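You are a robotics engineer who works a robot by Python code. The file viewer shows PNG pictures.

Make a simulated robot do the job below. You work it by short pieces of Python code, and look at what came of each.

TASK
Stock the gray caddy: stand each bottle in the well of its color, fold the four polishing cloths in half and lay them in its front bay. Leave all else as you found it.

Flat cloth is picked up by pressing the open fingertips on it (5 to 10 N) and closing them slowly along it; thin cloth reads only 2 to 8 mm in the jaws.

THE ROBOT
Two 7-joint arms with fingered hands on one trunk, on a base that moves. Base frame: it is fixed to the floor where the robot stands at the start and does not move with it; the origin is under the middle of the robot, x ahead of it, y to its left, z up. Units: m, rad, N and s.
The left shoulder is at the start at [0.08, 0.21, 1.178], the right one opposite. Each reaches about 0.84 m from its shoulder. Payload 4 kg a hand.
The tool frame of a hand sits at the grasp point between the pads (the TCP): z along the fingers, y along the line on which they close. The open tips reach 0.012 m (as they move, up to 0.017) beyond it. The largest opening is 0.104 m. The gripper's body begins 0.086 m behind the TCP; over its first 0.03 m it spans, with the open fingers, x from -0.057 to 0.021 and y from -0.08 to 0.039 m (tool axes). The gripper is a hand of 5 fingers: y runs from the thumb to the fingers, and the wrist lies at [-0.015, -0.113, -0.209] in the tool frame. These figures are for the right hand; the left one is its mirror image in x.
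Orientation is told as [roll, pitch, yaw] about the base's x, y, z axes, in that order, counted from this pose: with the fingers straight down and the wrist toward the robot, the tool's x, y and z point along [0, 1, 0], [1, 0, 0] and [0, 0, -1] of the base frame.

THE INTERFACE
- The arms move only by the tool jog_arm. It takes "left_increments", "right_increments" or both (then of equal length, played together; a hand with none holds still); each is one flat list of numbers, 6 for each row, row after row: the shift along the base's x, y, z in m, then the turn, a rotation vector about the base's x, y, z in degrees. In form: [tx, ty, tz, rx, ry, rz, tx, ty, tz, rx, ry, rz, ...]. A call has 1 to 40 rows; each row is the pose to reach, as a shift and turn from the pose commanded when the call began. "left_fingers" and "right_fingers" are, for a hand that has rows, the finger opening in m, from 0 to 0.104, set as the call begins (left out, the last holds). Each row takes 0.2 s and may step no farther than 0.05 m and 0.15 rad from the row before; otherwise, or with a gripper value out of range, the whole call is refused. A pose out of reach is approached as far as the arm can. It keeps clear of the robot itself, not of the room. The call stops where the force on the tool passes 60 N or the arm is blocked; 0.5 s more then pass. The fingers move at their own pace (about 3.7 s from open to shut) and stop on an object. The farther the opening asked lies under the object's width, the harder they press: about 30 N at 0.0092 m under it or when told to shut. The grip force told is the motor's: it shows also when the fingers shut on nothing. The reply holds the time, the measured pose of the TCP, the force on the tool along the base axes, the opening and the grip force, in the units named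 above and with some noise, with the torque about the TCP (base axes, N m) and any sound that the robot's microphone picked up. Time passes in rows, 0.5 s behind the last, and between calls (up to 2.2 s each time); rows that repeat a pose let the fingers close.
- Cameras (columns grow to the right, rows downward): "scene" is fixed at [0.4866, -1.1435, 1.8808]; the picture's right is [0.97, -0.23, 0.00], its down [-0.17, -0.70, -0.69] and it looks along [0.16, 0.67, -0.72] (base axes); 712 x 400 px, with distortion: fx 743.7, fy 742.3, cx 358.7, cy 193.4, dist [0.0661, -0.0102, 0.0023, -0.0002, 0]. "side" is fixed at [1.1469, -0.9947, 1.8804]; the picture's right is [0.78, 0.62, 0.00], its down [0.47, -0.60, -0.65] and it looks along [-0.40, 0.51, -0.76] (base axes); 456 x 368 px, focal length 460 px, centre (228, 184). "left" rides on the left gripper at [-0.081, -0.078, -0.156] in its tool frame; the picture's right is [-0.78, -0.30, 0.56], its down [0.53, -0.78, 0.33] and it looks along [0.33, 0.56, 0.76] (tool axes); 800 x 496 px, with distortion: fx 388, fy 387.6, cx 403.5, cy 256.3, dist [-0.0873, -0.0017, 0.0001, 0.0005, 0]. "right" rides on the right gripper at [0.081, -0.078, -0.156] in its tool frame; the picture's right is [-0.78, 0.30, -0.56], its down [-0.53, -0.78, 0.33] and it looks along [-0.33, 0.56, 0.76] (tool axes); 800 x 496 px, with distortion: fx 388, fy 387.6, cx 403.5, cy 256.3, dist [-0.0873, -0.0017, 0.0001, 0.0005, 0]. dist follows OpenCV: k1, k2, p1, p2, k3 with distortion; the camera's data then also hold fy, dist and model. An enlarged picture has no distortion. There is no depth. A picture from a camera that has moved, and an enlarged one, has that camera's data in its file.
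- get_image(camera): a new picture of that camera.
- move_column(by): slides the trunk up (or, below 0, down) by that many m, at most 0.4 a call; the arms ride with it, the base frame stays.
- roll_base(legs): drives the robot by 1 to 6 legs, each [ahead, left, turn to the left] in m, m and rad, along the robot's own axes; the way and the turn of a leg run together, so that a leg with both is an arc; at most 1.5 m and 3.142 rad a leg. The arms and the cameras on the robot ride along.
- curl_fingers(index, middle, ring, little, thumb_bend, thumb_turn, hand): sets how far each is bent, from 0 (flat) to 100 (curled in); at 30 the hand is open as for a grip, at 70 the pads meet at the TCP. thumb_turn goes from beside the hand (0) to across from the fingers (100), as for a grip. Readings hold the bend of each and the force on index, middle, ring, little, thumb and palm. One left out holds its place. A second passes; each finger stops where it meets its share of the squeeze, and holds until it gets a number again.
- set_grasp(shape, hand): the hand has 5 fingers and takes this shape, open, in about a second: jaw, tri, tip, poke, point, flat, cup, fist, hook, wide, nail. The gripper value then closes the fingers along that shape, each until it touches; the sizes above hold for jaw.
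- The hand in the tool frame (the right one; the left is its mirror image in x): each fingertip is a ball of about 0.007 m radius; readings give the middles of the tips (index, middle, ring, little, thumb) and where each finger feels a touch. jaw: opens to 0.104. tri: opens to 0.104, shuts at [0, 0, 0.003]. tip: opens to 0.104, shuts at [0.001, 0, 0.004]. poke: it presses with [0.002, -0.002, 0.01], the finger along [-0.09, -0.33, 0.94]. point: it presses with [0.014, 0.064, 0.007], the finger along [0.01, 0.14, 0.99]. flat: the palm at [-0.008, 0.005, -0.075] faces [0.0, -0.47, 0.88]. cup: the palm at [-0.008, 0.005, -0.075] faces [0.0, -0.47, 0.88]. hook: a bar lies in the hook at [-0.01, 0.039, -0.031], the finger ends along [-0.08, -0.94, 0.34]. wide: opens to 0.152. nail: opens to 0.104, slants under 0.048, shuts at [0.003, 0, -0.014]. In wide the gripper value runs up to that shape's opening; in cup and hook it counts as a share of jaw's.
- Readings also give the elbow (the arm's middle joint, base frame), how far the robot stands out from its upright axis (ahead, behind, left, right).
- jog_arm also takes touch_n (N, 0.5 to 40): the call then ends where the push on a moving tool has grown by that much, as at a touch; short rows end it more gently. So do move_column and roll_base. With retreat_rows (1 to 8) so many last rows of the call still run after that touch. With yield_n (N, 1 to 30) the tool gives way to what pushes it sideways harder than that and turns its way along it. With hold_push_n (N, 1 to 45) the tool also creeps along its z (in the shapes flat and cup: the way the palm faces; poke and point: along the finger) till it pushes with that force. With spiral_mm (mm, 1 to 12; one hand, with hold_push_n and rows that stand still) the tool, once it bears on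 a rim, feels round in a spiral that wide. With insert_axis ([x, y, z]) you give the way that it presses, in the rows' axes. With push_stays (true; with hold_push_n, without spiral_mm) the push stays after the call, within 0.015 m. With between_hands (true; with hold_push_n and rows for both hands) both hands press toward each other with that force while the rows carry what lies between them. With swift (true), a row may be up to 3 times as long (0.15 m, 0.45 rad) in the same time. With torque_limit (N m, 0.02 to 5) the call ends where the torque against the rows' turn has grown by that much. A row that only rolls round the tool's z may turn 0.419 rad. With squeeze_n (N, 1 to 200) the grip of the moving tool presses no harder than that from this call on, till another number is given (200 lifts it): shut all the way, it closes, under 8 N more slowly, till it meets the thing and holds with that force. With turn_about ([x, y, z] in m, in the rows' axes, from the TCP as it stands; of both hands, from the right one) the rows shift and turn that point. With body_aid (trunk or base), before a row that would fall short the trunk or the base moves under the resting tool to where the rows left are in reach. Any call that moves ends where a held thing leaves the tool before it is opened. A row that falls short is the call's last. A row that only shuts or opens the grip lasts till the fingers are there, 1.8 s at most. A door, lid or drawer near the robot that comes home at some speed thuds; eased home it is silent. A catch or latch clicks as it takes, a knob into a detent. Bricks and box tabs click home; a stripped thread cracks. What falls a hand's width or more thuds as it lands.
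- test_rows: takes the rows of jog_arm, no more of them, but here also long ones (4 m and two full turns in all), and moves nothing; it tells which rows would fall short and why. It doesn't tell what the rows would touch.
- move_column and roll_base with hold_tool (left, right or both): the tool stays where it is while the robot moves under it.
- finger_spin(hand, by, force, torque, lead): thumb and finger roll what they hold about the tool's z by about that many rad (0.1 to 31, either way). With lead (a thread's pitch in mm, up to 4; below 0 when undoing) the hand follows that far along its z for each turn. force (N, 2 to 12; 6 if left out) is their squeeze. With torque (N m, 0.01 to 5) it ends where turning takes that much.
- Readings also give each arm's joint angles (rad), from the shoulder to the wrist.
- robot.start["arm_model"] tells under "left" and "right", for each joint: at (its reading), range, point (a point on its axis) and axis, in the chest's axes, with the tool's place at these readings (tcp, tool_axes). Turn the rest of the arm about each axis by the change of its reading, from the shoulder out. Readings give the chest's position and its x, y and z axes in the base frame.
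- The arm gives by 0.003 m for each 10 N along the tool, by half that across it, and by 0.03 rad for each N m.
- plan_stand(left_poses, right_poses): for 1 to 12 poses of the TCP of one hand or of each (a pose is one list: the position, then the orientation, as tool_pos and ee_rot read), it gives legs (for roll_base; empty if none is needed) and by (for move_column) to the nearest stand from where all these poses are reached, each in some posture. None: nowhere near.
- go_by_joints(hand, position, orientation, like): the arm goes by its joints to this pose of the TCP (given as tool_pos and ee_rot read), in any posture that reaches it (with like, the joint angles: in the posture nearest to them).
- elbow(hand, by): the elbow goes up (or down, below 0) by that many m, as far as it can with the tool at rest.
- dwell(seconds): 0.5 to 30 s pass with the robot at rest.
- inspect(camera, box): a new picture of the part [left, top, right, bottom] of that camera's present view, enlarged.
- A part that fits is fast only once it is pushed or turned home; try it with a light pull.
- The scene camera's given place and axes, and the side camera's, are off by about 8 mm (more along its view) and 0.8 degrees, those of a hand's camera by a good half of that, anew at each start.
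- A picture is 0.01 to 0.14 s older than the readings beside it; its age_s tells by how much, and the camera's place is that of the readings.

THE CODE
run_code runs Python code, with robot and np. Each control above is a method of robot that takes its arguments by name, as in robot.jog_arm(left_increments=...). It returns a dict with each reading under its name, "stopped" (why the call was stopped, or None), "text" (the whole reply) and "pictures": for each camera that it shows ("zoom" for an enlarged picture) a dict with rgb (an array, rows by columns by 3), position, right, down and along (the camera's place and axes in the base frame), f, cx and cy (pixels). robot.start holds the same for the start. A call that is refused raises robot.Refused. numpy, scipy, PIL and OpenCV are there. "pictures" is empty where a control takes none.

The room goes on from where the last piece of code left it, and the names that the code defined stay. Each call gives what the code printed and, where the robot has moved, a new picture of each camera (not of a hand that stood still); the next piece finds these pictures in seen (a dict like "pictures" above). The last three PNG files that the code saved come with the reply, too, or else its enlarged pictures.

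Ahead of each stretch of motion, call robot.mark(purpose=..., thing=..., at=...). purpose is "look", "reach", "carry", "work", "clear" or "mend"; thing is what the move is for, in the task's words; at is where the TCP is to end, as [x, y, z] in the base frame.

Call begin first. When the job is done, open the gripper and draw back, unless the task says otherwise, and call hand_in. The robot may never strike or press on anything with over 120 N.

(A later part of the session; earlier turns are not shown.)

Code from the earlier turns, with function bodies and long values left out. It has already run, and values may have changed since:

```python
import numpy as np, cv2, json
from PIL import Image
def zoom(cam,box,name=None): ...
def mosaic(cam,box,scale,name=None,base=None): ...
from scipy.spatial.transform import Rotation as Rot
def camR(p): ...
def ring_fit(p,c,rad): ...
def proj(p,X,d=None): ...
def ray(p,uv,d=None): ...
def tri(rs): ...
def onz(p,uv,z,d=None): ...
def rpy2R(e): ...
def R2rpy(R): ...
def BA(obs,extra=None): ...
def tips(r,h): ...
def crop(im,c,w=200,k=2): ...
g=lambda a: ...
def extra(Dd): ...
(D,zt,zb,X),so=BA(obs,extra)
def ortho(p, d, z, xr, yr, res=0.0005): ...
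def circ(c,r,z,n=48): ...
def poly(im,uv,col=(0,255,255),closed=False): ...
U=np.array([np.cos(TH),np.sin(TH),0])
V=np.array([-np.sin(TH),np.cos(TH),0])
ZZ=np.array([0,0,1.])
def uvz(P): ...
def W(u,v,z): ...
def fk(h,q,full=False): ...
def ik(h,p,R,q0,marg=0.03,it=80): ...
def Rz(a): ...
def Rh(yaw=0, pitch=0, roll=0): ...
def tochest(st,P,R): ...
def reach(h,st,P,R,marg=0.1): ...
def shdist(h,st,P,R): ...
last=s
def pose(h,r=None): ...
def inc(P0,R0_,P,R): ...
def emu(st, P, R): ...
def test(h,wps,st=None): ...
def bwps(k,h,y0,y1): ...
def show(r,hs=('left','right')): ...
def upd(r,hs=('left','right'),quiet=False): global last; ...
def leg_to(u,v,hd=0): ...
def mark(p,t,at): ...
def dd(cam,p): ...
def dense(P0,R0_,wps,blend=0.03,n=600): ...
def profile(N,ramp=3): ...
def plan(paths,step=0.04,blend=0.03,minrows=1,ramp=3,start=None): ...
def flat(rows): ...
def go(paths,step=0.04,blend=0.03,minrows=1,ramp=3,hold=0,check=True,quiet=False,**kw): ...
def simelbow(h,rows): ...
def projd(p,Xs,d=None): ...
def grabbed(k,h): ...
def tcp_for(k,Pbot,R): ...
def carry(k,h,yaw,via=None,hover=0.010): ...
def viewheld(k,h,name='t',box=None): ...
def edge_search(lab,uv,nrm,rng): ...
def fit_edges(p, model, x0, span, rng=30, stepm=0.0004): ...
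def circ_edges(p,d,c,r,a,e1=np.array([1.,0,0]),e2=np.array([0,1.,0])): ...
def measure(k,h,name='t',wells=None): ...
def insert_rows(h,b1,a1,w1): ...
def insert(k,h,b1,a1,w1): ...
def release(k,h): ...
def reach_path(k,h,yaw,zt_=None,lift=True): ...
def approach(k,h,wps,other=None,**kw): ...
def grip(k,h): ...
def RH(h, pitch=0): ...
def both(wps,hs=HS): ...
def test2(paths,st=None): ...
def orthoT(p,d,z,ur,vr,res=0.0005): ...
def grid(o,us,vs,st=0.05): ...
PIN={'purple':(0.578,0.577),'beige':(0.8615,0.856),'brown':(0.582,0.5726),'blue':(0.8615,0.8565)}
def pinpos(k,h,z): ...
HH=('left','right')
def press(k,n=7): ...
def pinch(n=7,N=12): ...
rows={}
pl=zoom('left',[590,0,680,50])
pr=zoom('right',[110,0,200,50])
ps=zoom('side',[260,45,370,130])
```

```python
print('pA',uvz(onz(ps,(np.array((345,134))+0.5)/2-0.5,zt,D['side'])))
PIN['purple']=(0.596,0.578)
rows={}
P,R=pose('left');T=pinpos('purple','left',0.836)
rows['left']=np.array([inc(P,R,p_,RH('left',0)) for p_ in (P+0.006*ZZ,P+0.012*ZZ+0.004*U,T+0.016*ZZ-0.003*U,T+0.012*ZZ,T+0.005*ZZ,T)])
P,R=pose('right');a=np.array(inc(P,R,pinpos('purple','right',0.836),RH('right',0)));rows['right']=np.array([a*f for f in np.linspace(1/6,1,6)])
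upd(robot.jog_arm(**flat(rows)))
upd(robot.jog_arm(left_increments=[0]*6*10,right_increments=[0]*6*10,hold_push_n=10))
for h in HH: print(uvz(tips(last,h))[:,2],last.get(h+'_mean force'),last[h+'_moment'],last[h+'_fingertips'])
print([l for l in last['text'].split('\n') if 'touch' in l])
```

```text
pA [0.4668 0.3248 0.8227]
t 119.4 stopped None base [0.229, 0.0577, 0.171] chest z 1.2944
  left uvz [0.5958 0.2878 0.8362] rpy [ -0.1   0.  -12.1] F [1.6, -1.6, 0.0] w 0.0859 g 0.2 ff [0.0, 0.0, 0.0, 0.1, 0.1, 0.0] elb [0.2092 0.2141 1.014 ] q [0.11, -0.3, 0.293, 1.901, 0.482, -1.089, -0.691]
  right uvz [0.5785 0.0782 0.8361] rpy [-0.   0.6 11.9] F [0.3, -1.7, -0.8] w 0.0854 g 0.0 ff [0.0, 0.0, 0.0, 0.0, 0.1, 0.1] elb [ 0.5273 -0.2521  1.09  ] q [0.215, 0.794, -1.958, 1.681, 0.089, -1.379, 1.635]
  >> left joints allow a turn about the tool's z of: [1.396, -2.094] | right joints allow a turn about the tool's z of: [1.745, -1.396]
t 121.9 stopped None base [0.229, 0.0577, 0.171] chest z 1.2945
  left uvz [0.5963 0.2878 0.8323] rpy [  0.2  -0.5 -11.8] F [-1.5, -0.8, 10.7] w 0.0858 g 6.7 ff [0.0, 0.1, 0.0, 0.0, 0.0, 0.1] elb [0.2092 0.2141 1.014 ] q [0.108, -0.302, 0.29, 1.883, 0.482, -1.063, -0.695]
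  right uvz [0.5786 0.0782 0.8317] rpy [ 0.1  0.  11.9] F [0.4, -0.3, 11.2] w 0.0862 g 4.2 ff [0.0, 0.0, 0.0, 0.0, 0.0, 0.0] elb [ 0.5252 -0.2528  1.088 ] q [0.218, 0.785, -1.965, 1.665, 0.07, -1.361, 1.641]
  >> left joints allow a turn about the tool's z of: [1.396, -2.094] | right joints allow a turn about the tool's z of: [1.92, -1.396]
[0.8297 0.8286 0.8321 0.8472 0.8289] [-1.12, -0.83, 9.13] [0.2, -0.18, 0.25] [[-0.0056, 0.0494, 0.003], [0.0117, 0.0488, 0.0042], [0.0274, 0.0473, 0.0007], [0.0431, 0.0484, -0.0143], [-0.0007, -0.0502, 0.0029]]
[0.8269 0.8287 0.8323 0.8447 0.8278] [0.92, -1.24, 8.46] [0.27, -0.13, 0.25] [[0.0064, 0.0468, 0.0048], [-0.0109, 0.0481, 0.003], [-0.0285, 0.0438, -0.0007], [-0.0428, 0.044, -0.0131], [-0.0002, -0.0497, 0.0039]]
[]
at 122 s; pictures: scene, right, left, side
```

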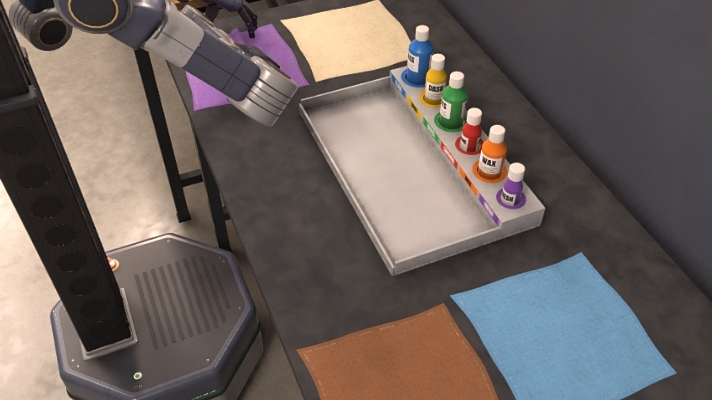

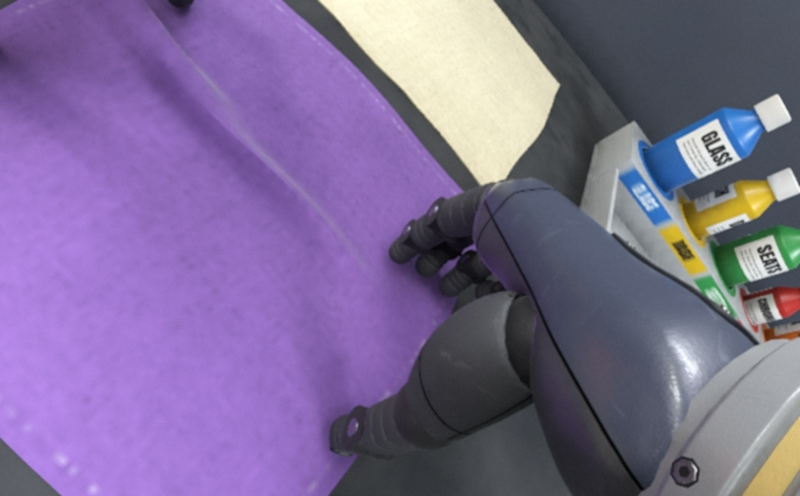

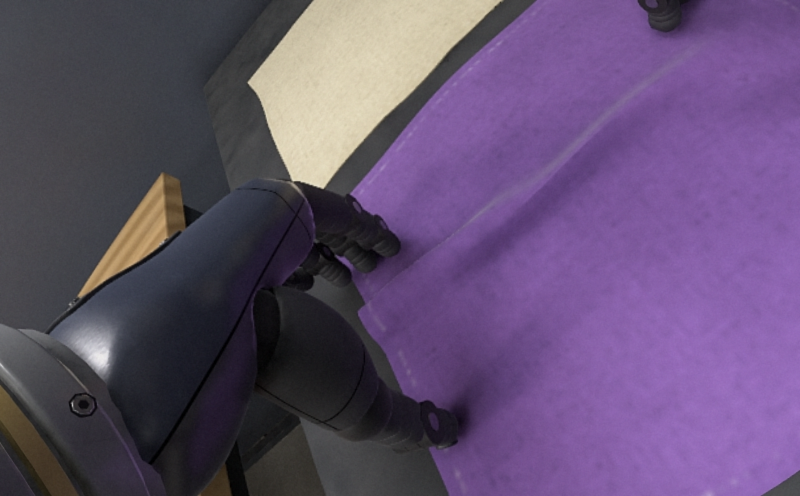

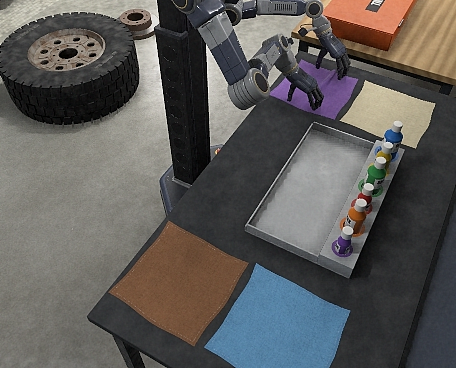

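```python
mark('work','purple polishing cloth',pinpos('purple','right',0.832))
def closeto(w,n=9,N=3,**kw):
    upd(robot.jog_arm(left_increments=[0]*6*N,right_increments=[0]*6*N,left_fingers=w,right_fingers=w,hold_push_n=n,**kw))
    for h in HH: print(last.get(h+'_mean force'),last[h+'_moment'],last[h+'_fingertips'])
closeto(0.06)
ps=zoom('side',[260,45,370,130]);Image.fromarray(g(ps['rgb'])).resize((912,736)).save('t3.png')
```

```text
t 123.2 stopped None base [0.2291, 0.0577, 0.171] chest z 1.2945
  left uvz [0.5984 0.2869 0.8318] rpy [  0.   -0.8 -12.2] F [3.2, -2.8, 6.2] w 0.027 g 2.6 ff [0.0, 0.0, 0.0, 0.1, 0.0, 0.0] elb [0.2092 0.2141 1.014 ] q [0.108, -0.302, 0.29, 1.881, 0.492, -1.059, -0.703]
  right uvz [0.5807 0.0783 0.8316] rpy [ 0.2 -0.4 12.1] F [2.8, 4.7, 5.2] w 0.0286 g 3.8 ff [0.2, 0.0, 0.0, 0.0, 0.0, 0.0] elb [ 0.5252 -0.2528  1.088 ] q [0.22, 0.784, -1.97, 1.667, 0.058, -1.361, 1.646]
  >> left joints allow a turn about the tool's z of: [1.396, -2.094] | right joints allow a turn about the tool's z of: [1.92, -1.396]
[2.39, -2.32, 6.74] [0.28, -0.4, 0.05] [[-0.0061, 0.0187, 0.0023], [0.0096, 0.0221, 0.0031], [0.0286, 0.0157, 0.0002], [0.0429, 0.0179, -0.0115], [-0.0007, -0.0137, 0.0004]]
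[1.03, 2.13, 6.36] [0.16, -0.28, 0.05] [[0.0056, 0.0232, 0.0042], [-0.0112, 0.0192, 0.0027], [-0.0285, 0.0176, 0.0012], [-0.0432, 0.0184, -0.0118], [0.0013, -0.0137, 0.0009]]
at 123 s; pictures: scene, right, left, side, t3.png
```

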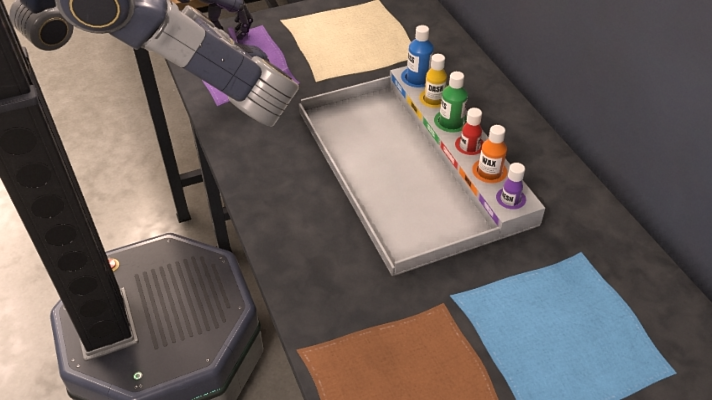

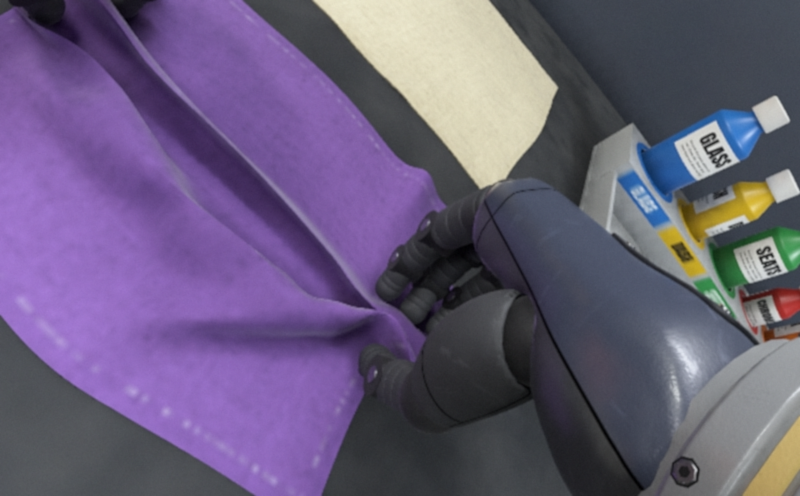

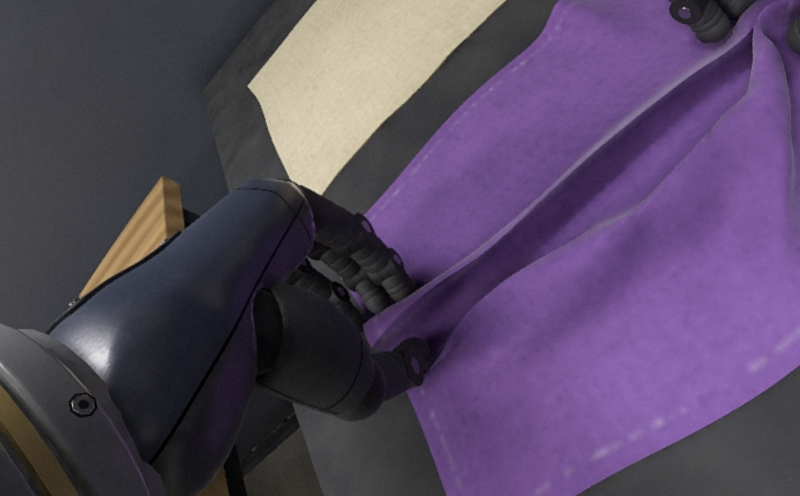

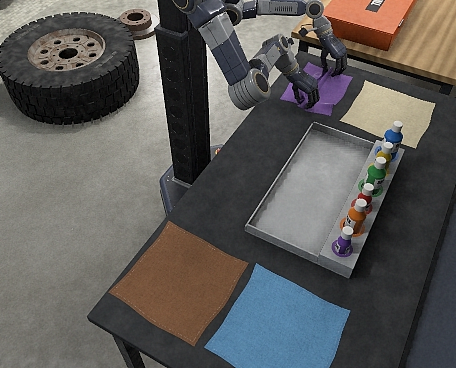

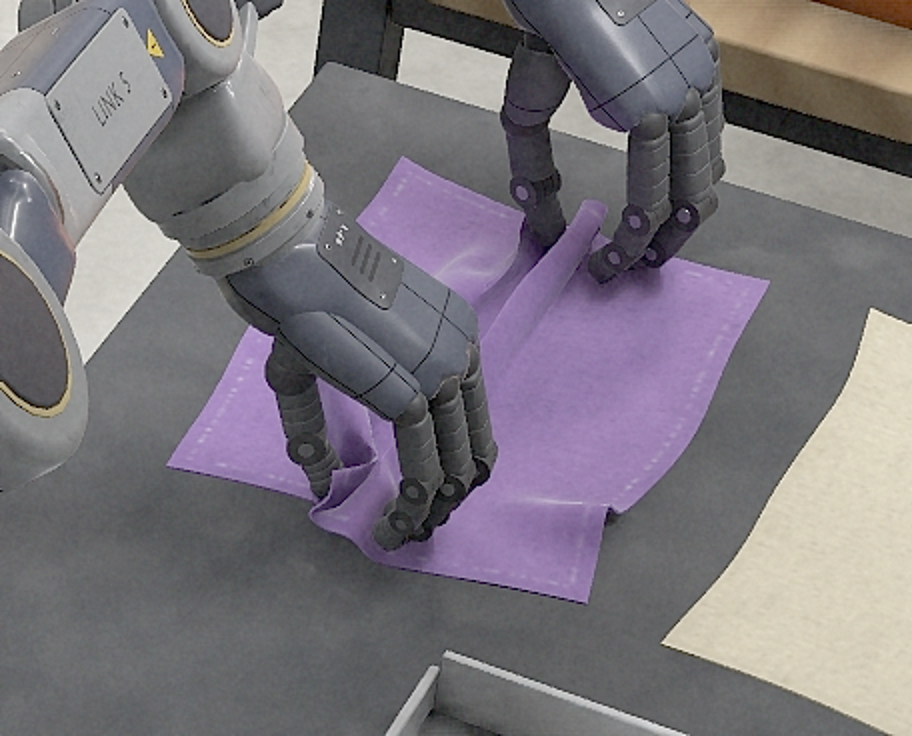

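```python
closeto(0.0,n=7,N=4)
pl=zoom('left',[300,220,560,400]);pr=zoom('right',[260,240,520,420])
Image.fromarray(np.vstack([g(pl['rgb']),g(pr['rgb'])])).save('t.png')
ps=zoom('side',[260,45,370,130]);Image.fromarray(g(ps['rgb'])).resize((912,736)).save('t3.png')
```

```text
t 124.8 stopped None base [0.2289, 0.0577, 0.171] chest z 1.2945
  left uvz [0.5979 0.2863 0.8315] rpy [ -0.1  -0.7 -12.1] F [-0.2, -1.3, 9.0] w 0.0098 g 25.0 ff [0.1, 0.1, 0.0, 0.0, 0.1, 0.0] elb [0.2092 0.2141 1.014 ] q [0.108, -0.3, 0.29, 1.878, 0.492, -1.059, -0.702]
  right uvz [0.5813 0.0786 0.8321] rpy [ 0.2 -0.6 11.8] F [4.4, 2.8, 9.3] w 0.0106 g 24.7 ff [0.0, 0.0, 0.0, 0.0, 0.0, 0.0] elb [ 0.5242 -0.2526  1.087 ] q [0.22, 0.784, -1.967, 1.663, 0.056, -1.361, 1.646]
  >> left joints allow a turn about the tool's z of: [1.396, -2.094] | right joints allow a turn about the tool's z of: [1.92, -1.396]
[1.36, -0.29, 6.76] [-0.01, -0.33, 0.09] [[-0.0061, 0.0119, 0.0027], [0.0117, 0.0071, 0.002], [0.0281, 0.0074, 0.0003], [0.0416, 0.0091, -0.0115], [-0.0025, -0.0008, -0.0014]]
[3.9, 2.87, 7.77] [0.33, -0.43, 0.03] [[0.0065, 0.0151, 0.0036], [-0.0119, 0.0123, 0.0043], [-0.028, 0.0081, 0.001], [-0.0418, 0.0093, -0.0122], [0.0027, -0.0001, -0.0023]]
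at 125 s; pictures: scene, right, left, side, t.png, t3.png
```

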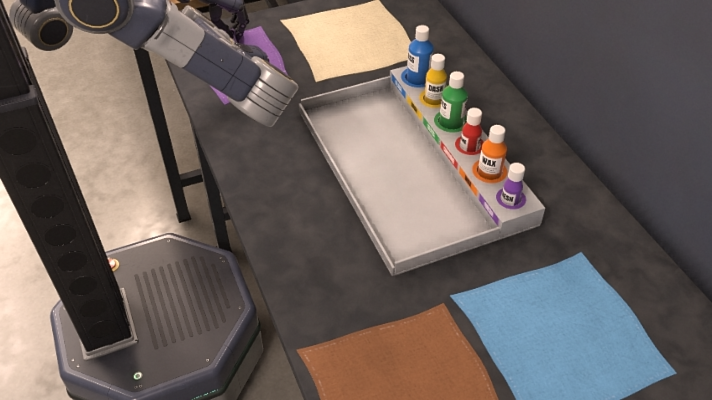

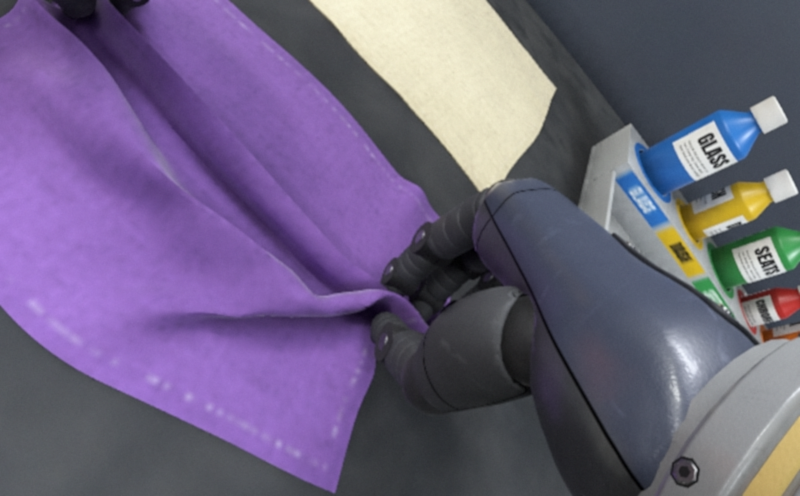

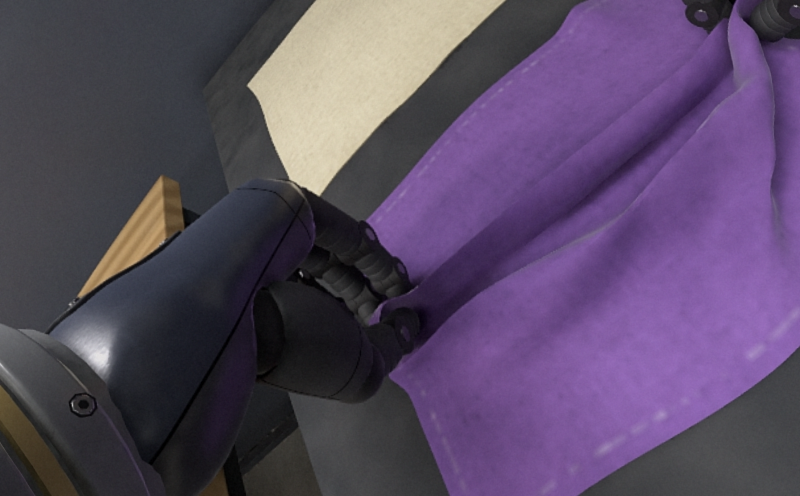

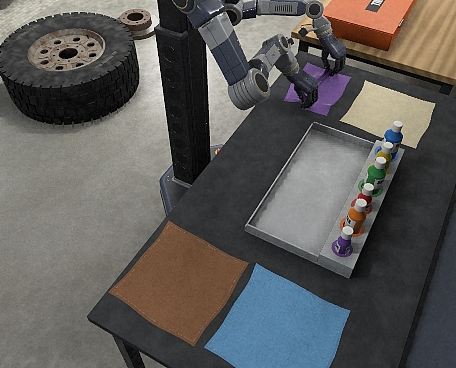

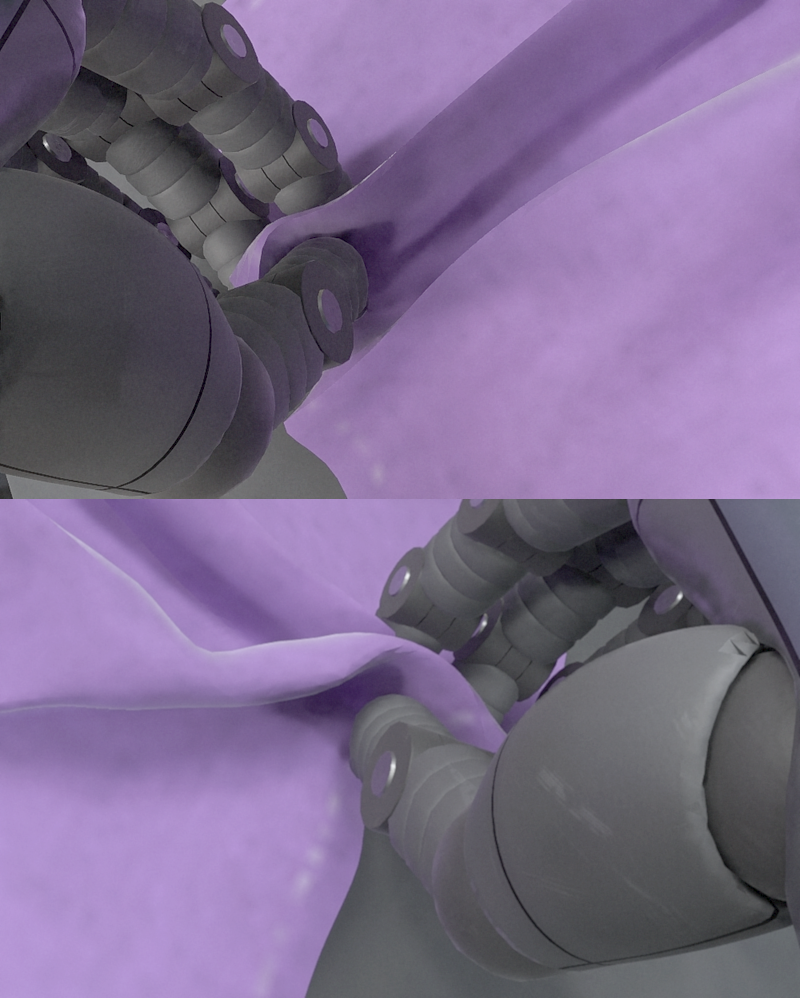

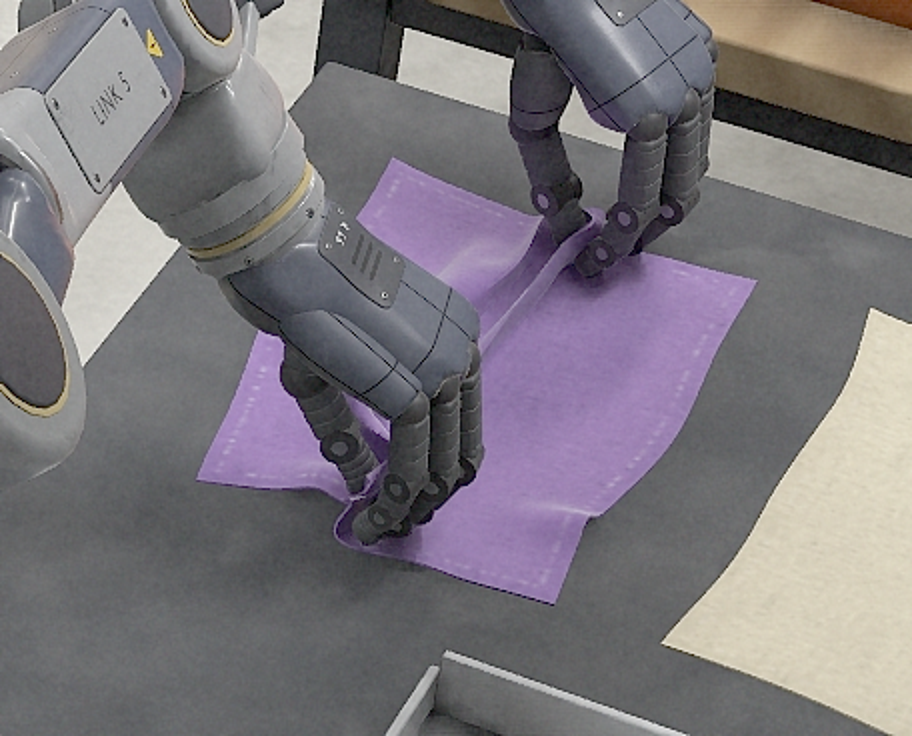

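```python
for n,uv in dict(pA=(393,158),pB=(198,481),pC=(555,604),pD=(756,280)).items(): print(n,uvz(onz(ps,(np.array(uv)+0.5)/2-0.5,zt,D['side'])))
mark('work','purple polishing cloth',W(0.62,0.077,0.985))
pth={}
for h,sg in(('left',1),('right',-1)):
    P,R=pose(h);pth[h]=[(P+0.04*ZZ,R),(W(0.60,0.182+sg*0.105,0.93),RH(h,0)),(W(0.62,0.182+sg*0.106,0.985),RH(h,0))]
go(pth,step=0.018,hold=2)
ps=zoom('side',[240,20,380,130]);Image.fromarray(g(ps['rgb'])).resize((912,736)).save('t3.png')
ps2=zoom('scene',[160,0,360,125]);Image.fromarray(g(ps2['rgb'])).save('t2.png')
```

```text
pA [0.4942 0.3179 0.8227]
pB [0.5133 0.0578 0.8227]
pC [0.677  0.0575 0.8227]
pD [0.6755 0.3106 0.8227]
t 127.8 stopped None base [0.229, 0.0577, 0.171] chest z 1.2948
  left uvz [0.6182 0.289  0.979 ] rpy [  0.1   0.8 -12.1] F [1.6, -1.5, -0.7] w 0.0026 g 25.7 ff [0.0, 0.0, 0.0, 0.0, 0.1, 0.0] elb [0.3071 0.2245 0.994 ] q [0.11, 0.033, 0.34, 2.183, 0.363, -1.684, -0.527]
  right uvz [0.6167 0.0753 0.9793] rpy [-0.3  0.8 12.1] F [-0.4, 0.9, -1.3] w 0.005 g 24.5 ff [0.0, 0.0, 0.0, 0.0, 0.0, 0.0] elb [ 0.5646 -0.2531  1.138 ] q [0.18, 1.018, -1.607, 1.906, 0.4, -1.642, 1.417]
  >> left joints allow a turn about the tool's z of: [0.698, -1.571] | right joints allow a turn about the tool's z of: [1.571, -4.189]
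at 128 s; pictures: scene, right, left, side, t3.png, t2.png
```

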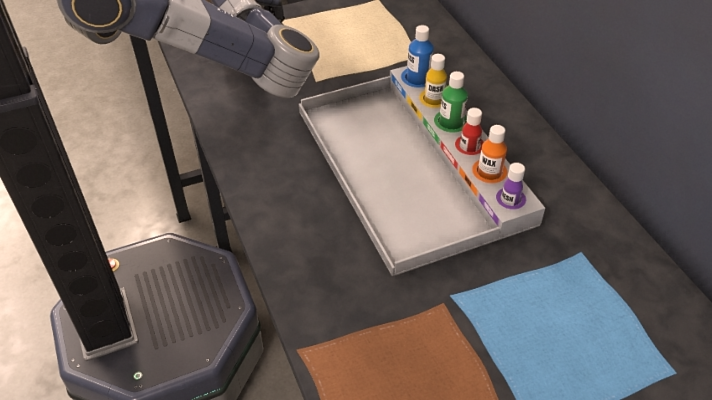

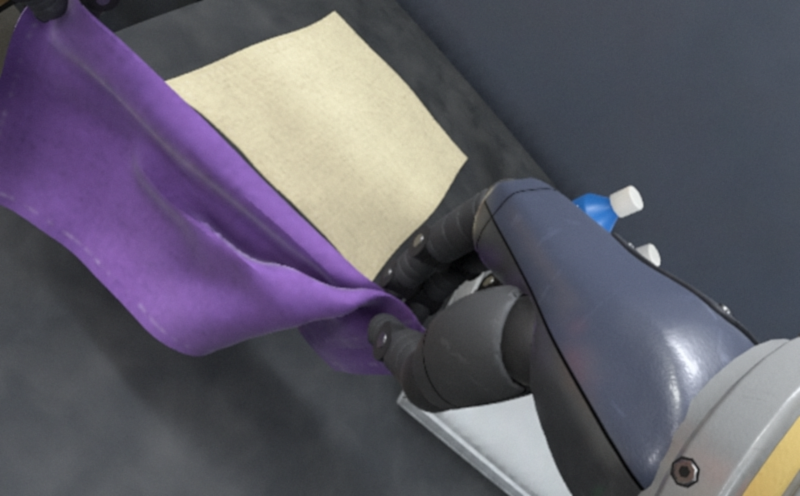

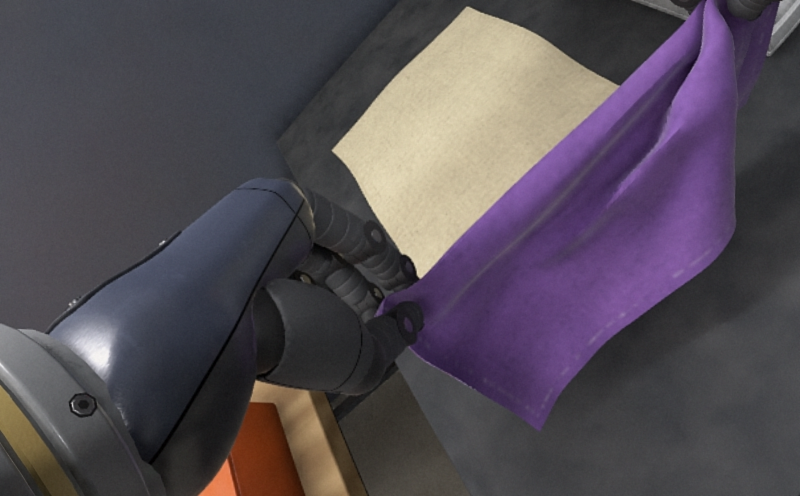

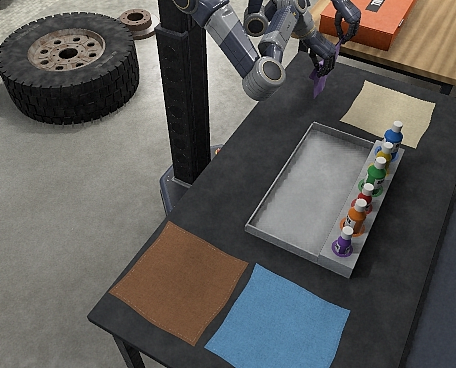

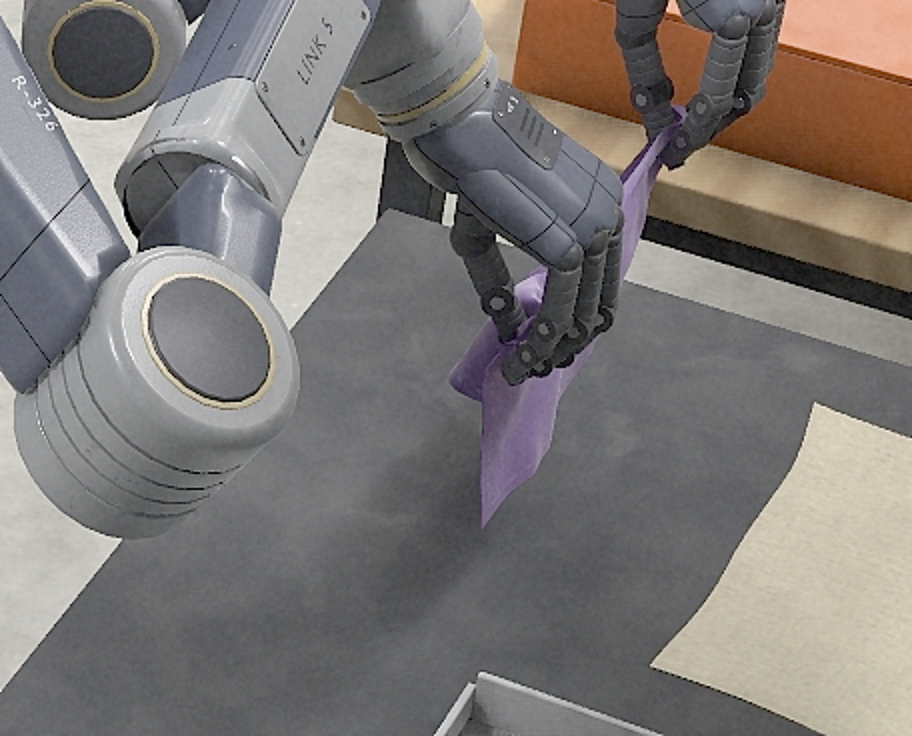

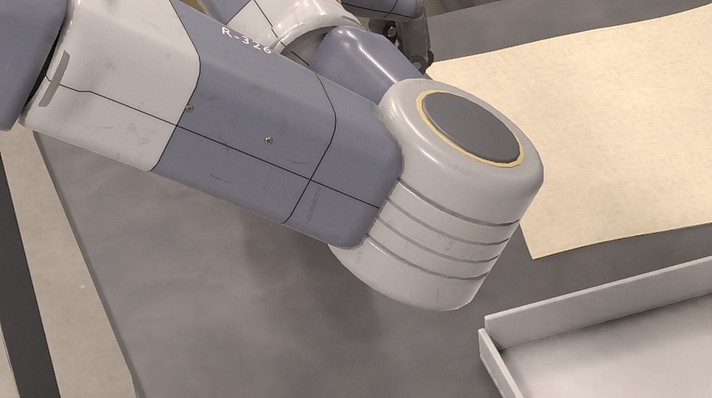

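```python
Ml=mosaic('left',[340,0,800,496],1.6);Mr=mosaic('right',[0,0,460,496],1.6)
Image.fromarray(g(Ml['rgb'])).save('a.png');Image.fromarray(g(Mr['rgb'])).save('b.png')
```

```text
at 129 s; pictures: a.png, b.png
```

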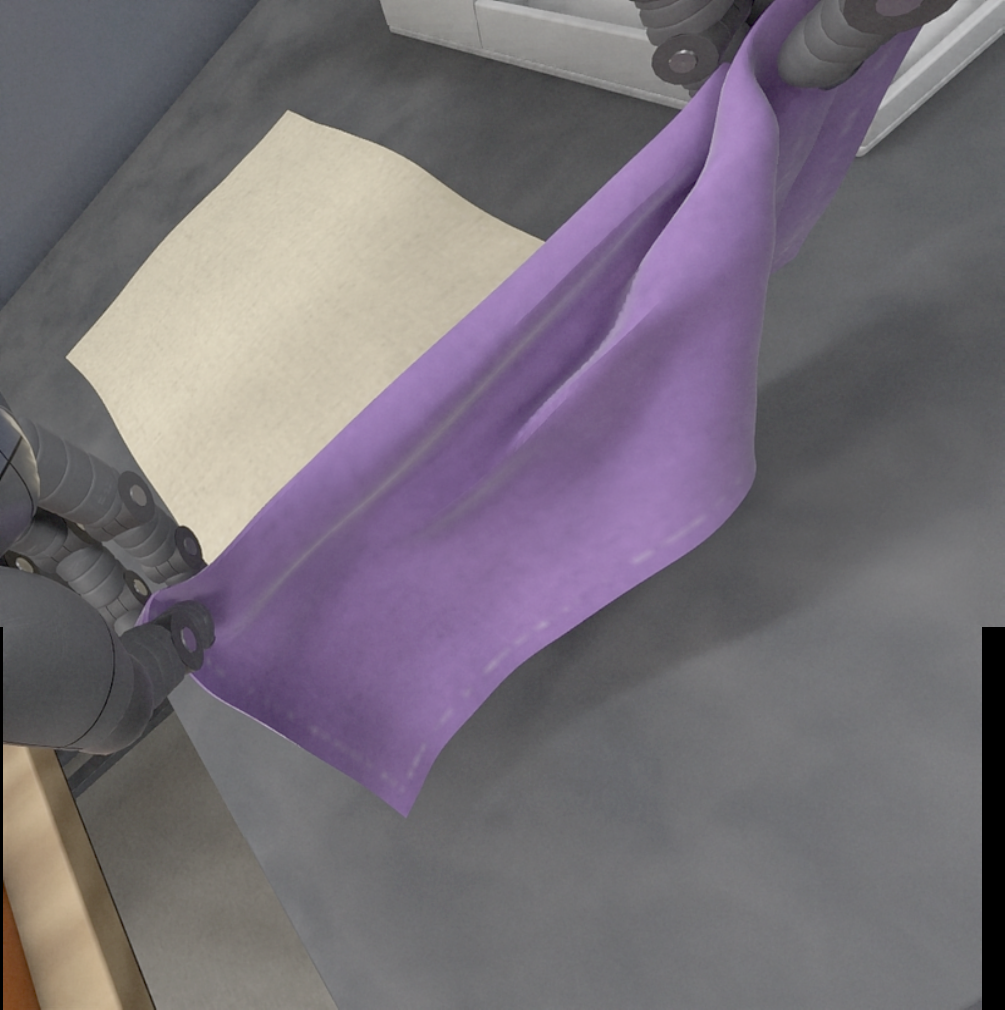

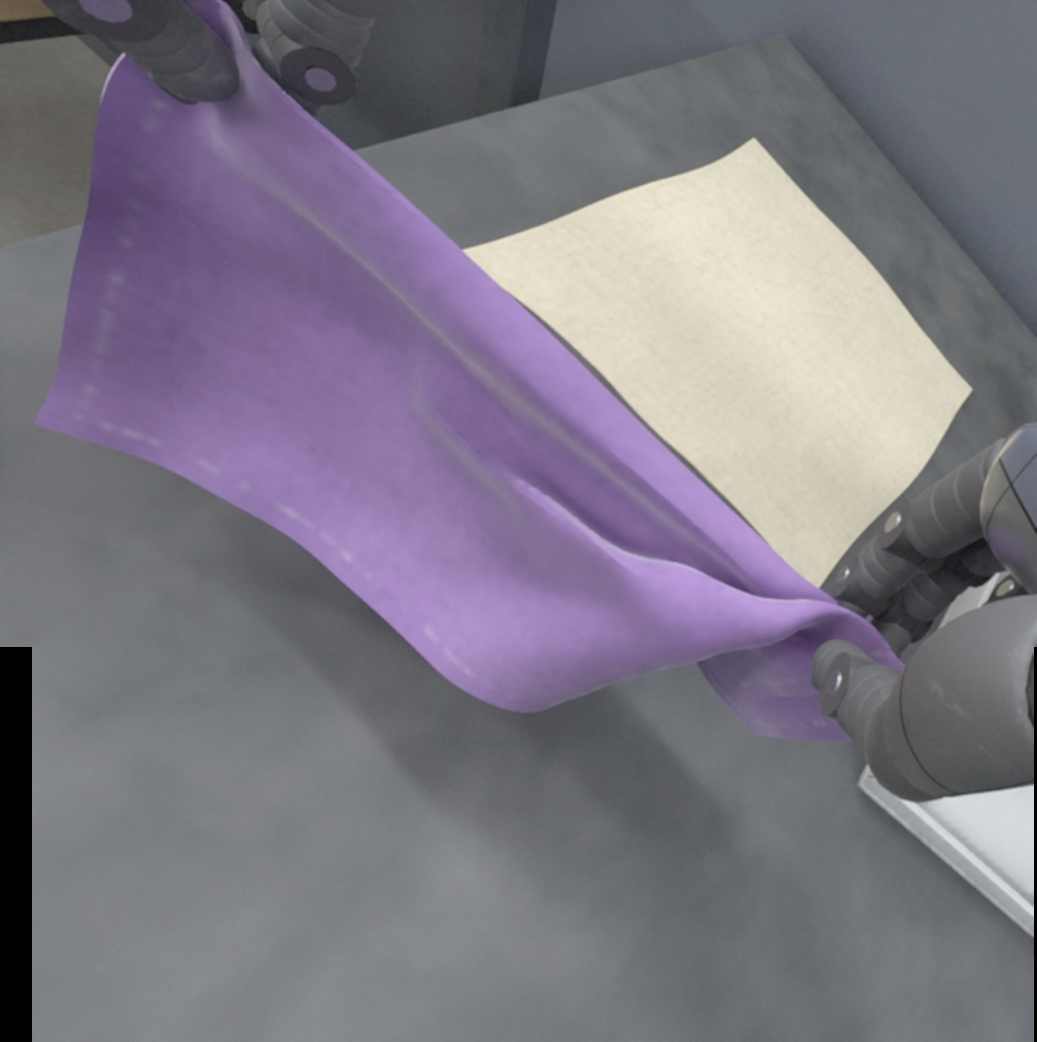

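```python
dl,dr=dd('left',Ml),dd('right',Mr)
def t2(a,b): return uvz(tri([ray(Ml,a,dl),ray(Mr,b,dr)]))
print('near-left corner',t2((406,817),(36,423)))
print('wave',t2((752,480),(525,712)))
print('near-right corner',t2((782,264),(758,735)))
sp=lambda uv:(np.array(uv)+0.5)/2-0.5
c,v=ray(ps,sp((483,528)),D['side'])
for vv in(0.05,0.06,0.07,0.08): print('far right corner',uvz(c+v*(vv-c@V)/(v@V)))
print('wave/side',uvz(tri([ray(ps,sp((450,380)),D['side']),ray(Mr,(525,712),dr)])))
for h in HH: print(uvz(tips(last,h)))
```

```text
near-left corner [0.5565 0.2934 0.8656]
wave [0.571  0.1314 0.8887]
near-right corner [0.6289 0.0464 0.8562]
far right corner [0.624  0.05   0.8792]
far right corner [0.6212 0.06   0.8709]
far right corner [0.6183 0.07   0.8627]
far right corner [0.6154 0.08   0.8544]
wave/side [0.5687 0.1315 0.9002]
[[0.6289 0.2764 0.9738]
 [0.6244 0.2989 0.9773]
 [0.6261 0.3161 0.9785]
 [0.6324 0.3302 0.9909]
 [0.6181 0.2845 0.9804]]
[[0.6287 0.0851 0.9745]
 [0.6289 0.0662 0.9738]
 [0.6263 0.0494 0.979 ]
 [0.6308 0.0344 0.9907]
 [0.615  0.0768 0.98  ]]
at 129 s; pictures: none, as the robot has not moved
```

```python
VC=-0.205
seq=[(0.63,0.14,0.998,0),(0.69,VC+0.05,0.998,0),(0.705,VC,0.975,0)]
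seq2=[(0.715,VC,0.935,0),(0.745,VC,0.918,1),(0.778,VC,0.895,3),(0.803,VC,0.867,5),(0.812,VC,0.843,5)]
mark('carry','purple polishing cloth',W(0.812,VC-0.106,0.843))
r1=plan(both(seq,0.107),0.032,0.04,ramp=4)
st2={h:both(seq,0.107)[h][-1] for h in HH}
r2=plan(both(seq2,0.107),0.014,0.02,ramp=2,start=st2)
def chain(r1,r2):
    out={}
    for h in r1:
        e=r1[h][-1];rr=r2[h].copy();rr[:,:3]+=e[:3]
        rr[:,3:]=(Rot.from_rotvec(rr[:,3:],degrees=True)*Rot.from_rotvec(e[3:],degrees=True)).as_rotvec(degrees=True)
        out[h]=np.vstack([r1[h],rr])
    return out
rows=chain(r1,r2);print(len(rows['left']))
t=robot.test_rows(**flat(rows))['text'];print(t)
assert 'every row is in reach' in t
upd(robot.jog_arm(**flat(rows)))
def bayshots():
    global ps,ps2
    ps=zoom('side',[235,110,415,270]);Image.fromarray(g(ps['rgb'])).resize((912,736)).save('t3.png')
    ps2=zoom('scene',[270,50,550,280]);Image.fromarray(ps2['rgb']).resize((1424,796)).save('t2.png')
bayshots()
```

```text
30
every row is in reach
left fingertips at the last pose, as now bent (base frame): [[0.829, 0.024, 0.839], [0.821, 0.045, 0.842], [0.82, 0.062, 0.844], [0.822, 0.077, 0.856], [0.817, 0.029, 0.844]]
right fingertips at the last pose, as now bent (base frame): [[0.863, -0.166, 0.84], [0.866, -0.184, 0.84], [0.866, -0.202, 0.844], [0.871, -0.216, 0.857], [0.85, -0.176, 0.844]]
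t 135.1 stopped None base [0.229, 0.0577, 0.171] chest z 1.2945
  left uvz [ 0.8111 -0.1002  0.8438] rpy [  1.   -5.  -12.2] F [-0.4, -2.8, -0.4] w 0.0006 g 25.3 ff [0.0, 0.0, 0.0, 0.0, 0.0, 0.0] elb [0.461  0.1427 1.047 ] q [-0.576, 0.668, -0.213, 0.838, -0.326, -0.888, 0.695]
  right uvz [ 0.8121 -0.3129  0.8426] rpy [-0.8 -4.8 12.2] F [-0.4, 0.8, 0.2] w 0.005 g 25.1 ff [0.0, 0.0, 0.1, 0.1, 0.0, 0.1] elb [ 0.4158 -0.4325  1.151 ] q [1.115, 1.056, -1.822, 1.192, 1.091, -0.445, 0.056]
  >> left joints allow a turn about the tool's z of: [1.396, -0.873] | right joints allow a turn about the tool's z of: [2.618, 0.0]
at 135 s; pictures: scene, right, left, side, t3.png, t2.png
```

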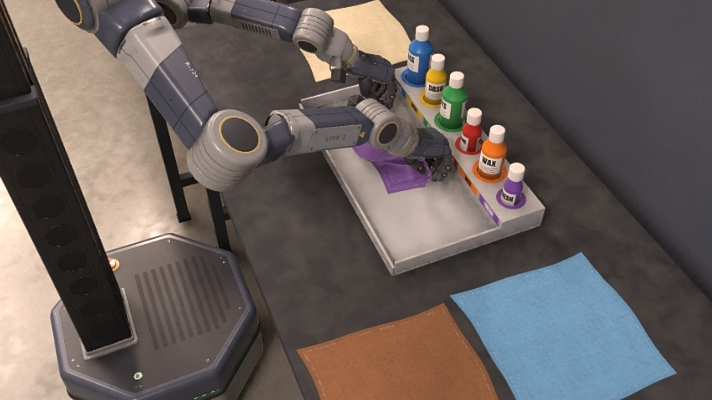

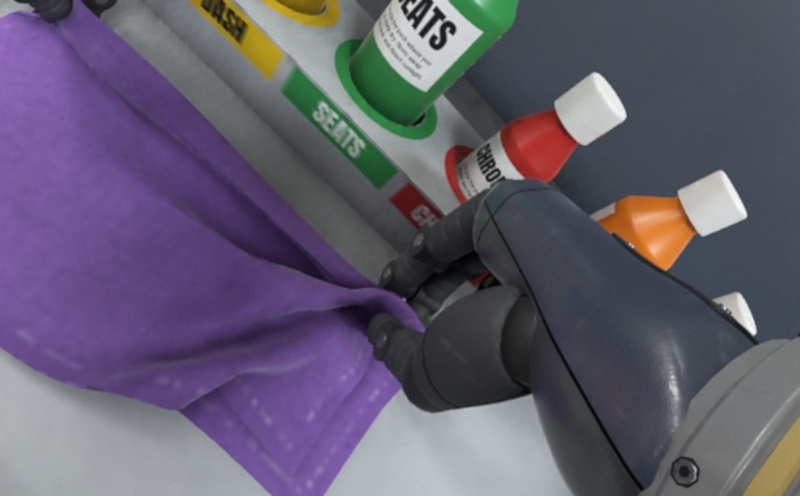

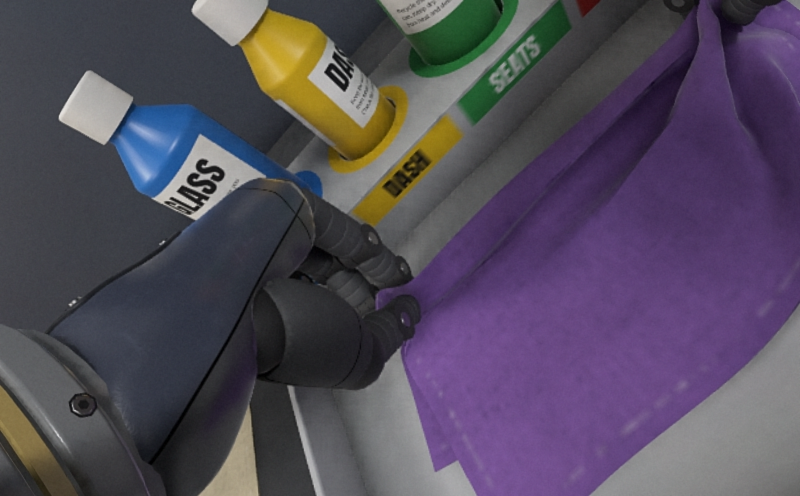

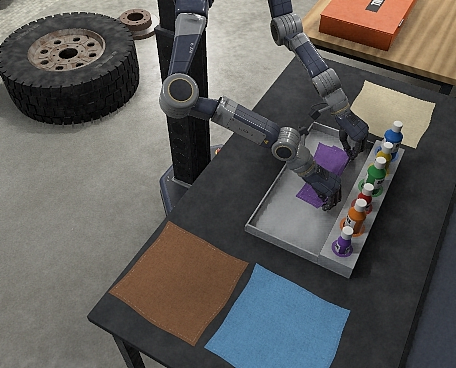

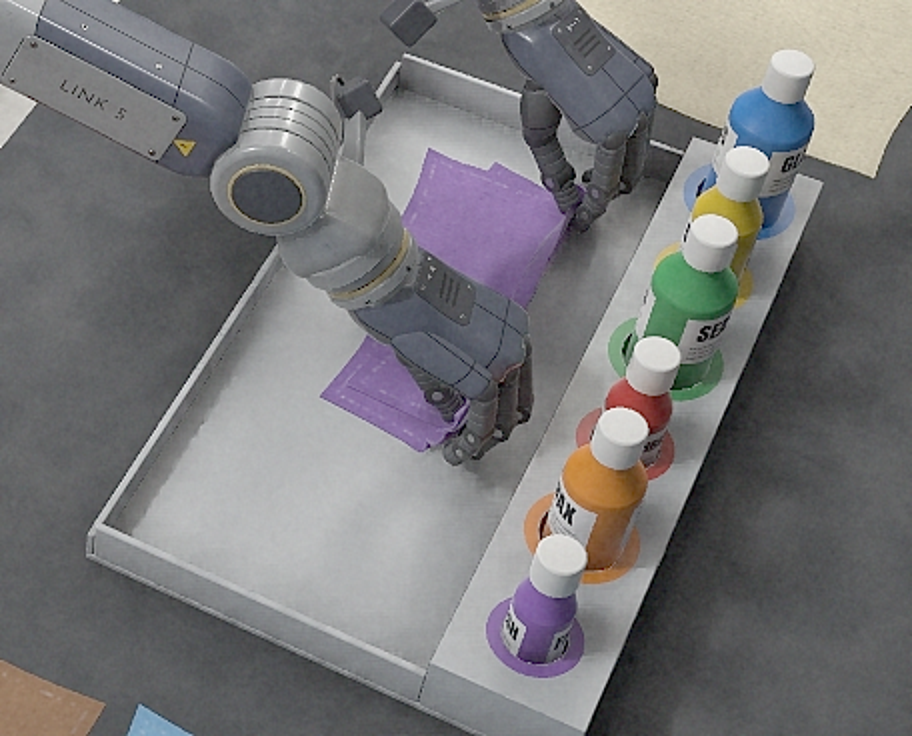

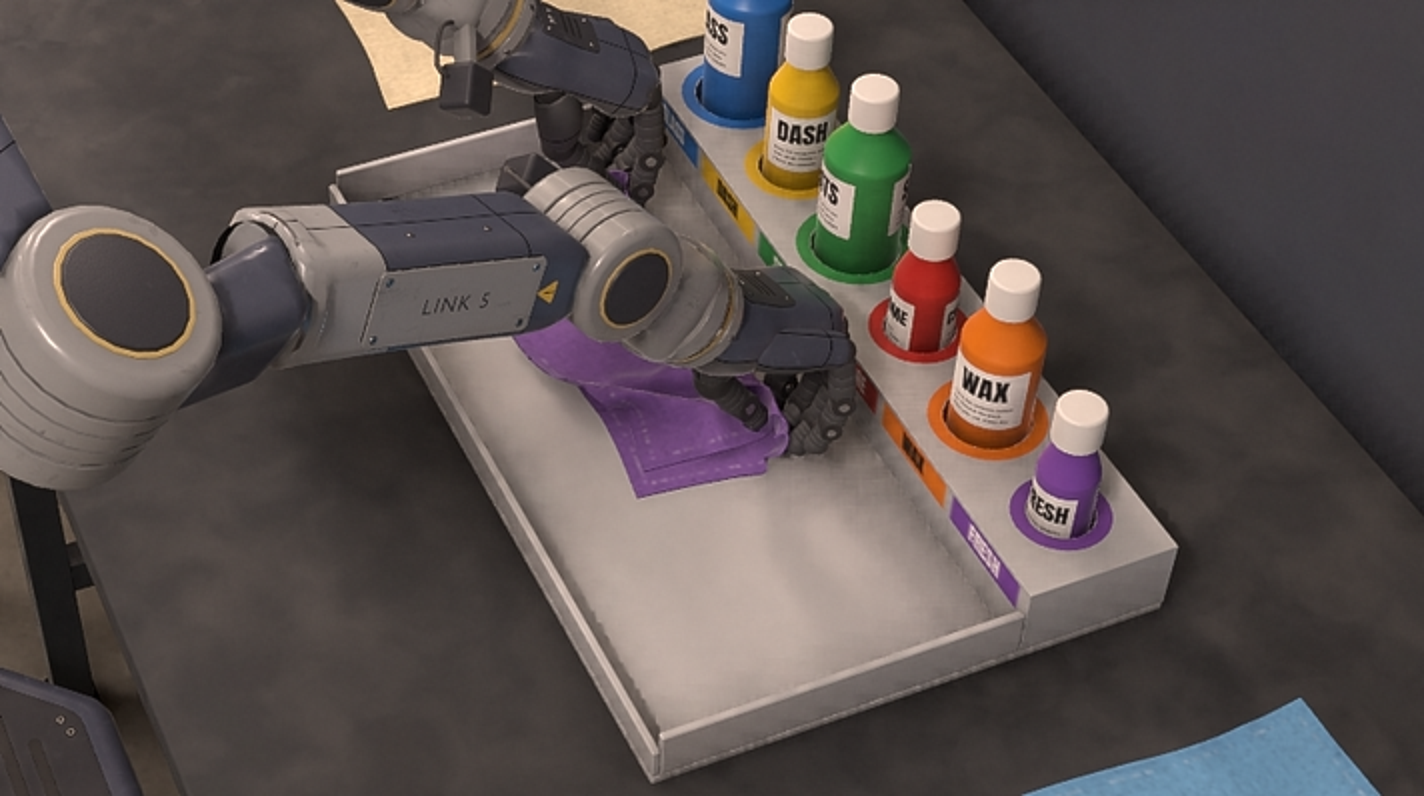

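```python
def baymap(name='t',z=0.830,cams=('side','scene','left','right'),ur=(0.64,0.89),vr=(-0.52,-0.02),res=0.0007):
    out=[]
    for c in cams:
        if c=='side': p=mosaic('side',[235,110,415,280],4)
        elif c=='scene': p=mosaic('scene',[280,60,550,280],3)
        else: p=robot.get_image(camera=c)['pictures'][c]
        o,us,vs=orthoT(p,dd(c,p),z,ur,vr,res);out.append(grid(g(o),us,vs))
    if len(out)%2: out.append(out[0]*0)
    Image.fromarray(np.vstack([np.hstack(out[i:i+2]) for i in range(0,len(out),2)])).save(name+'.png')
baymap()
```

```text
at 135 s; pictures: t.png
```

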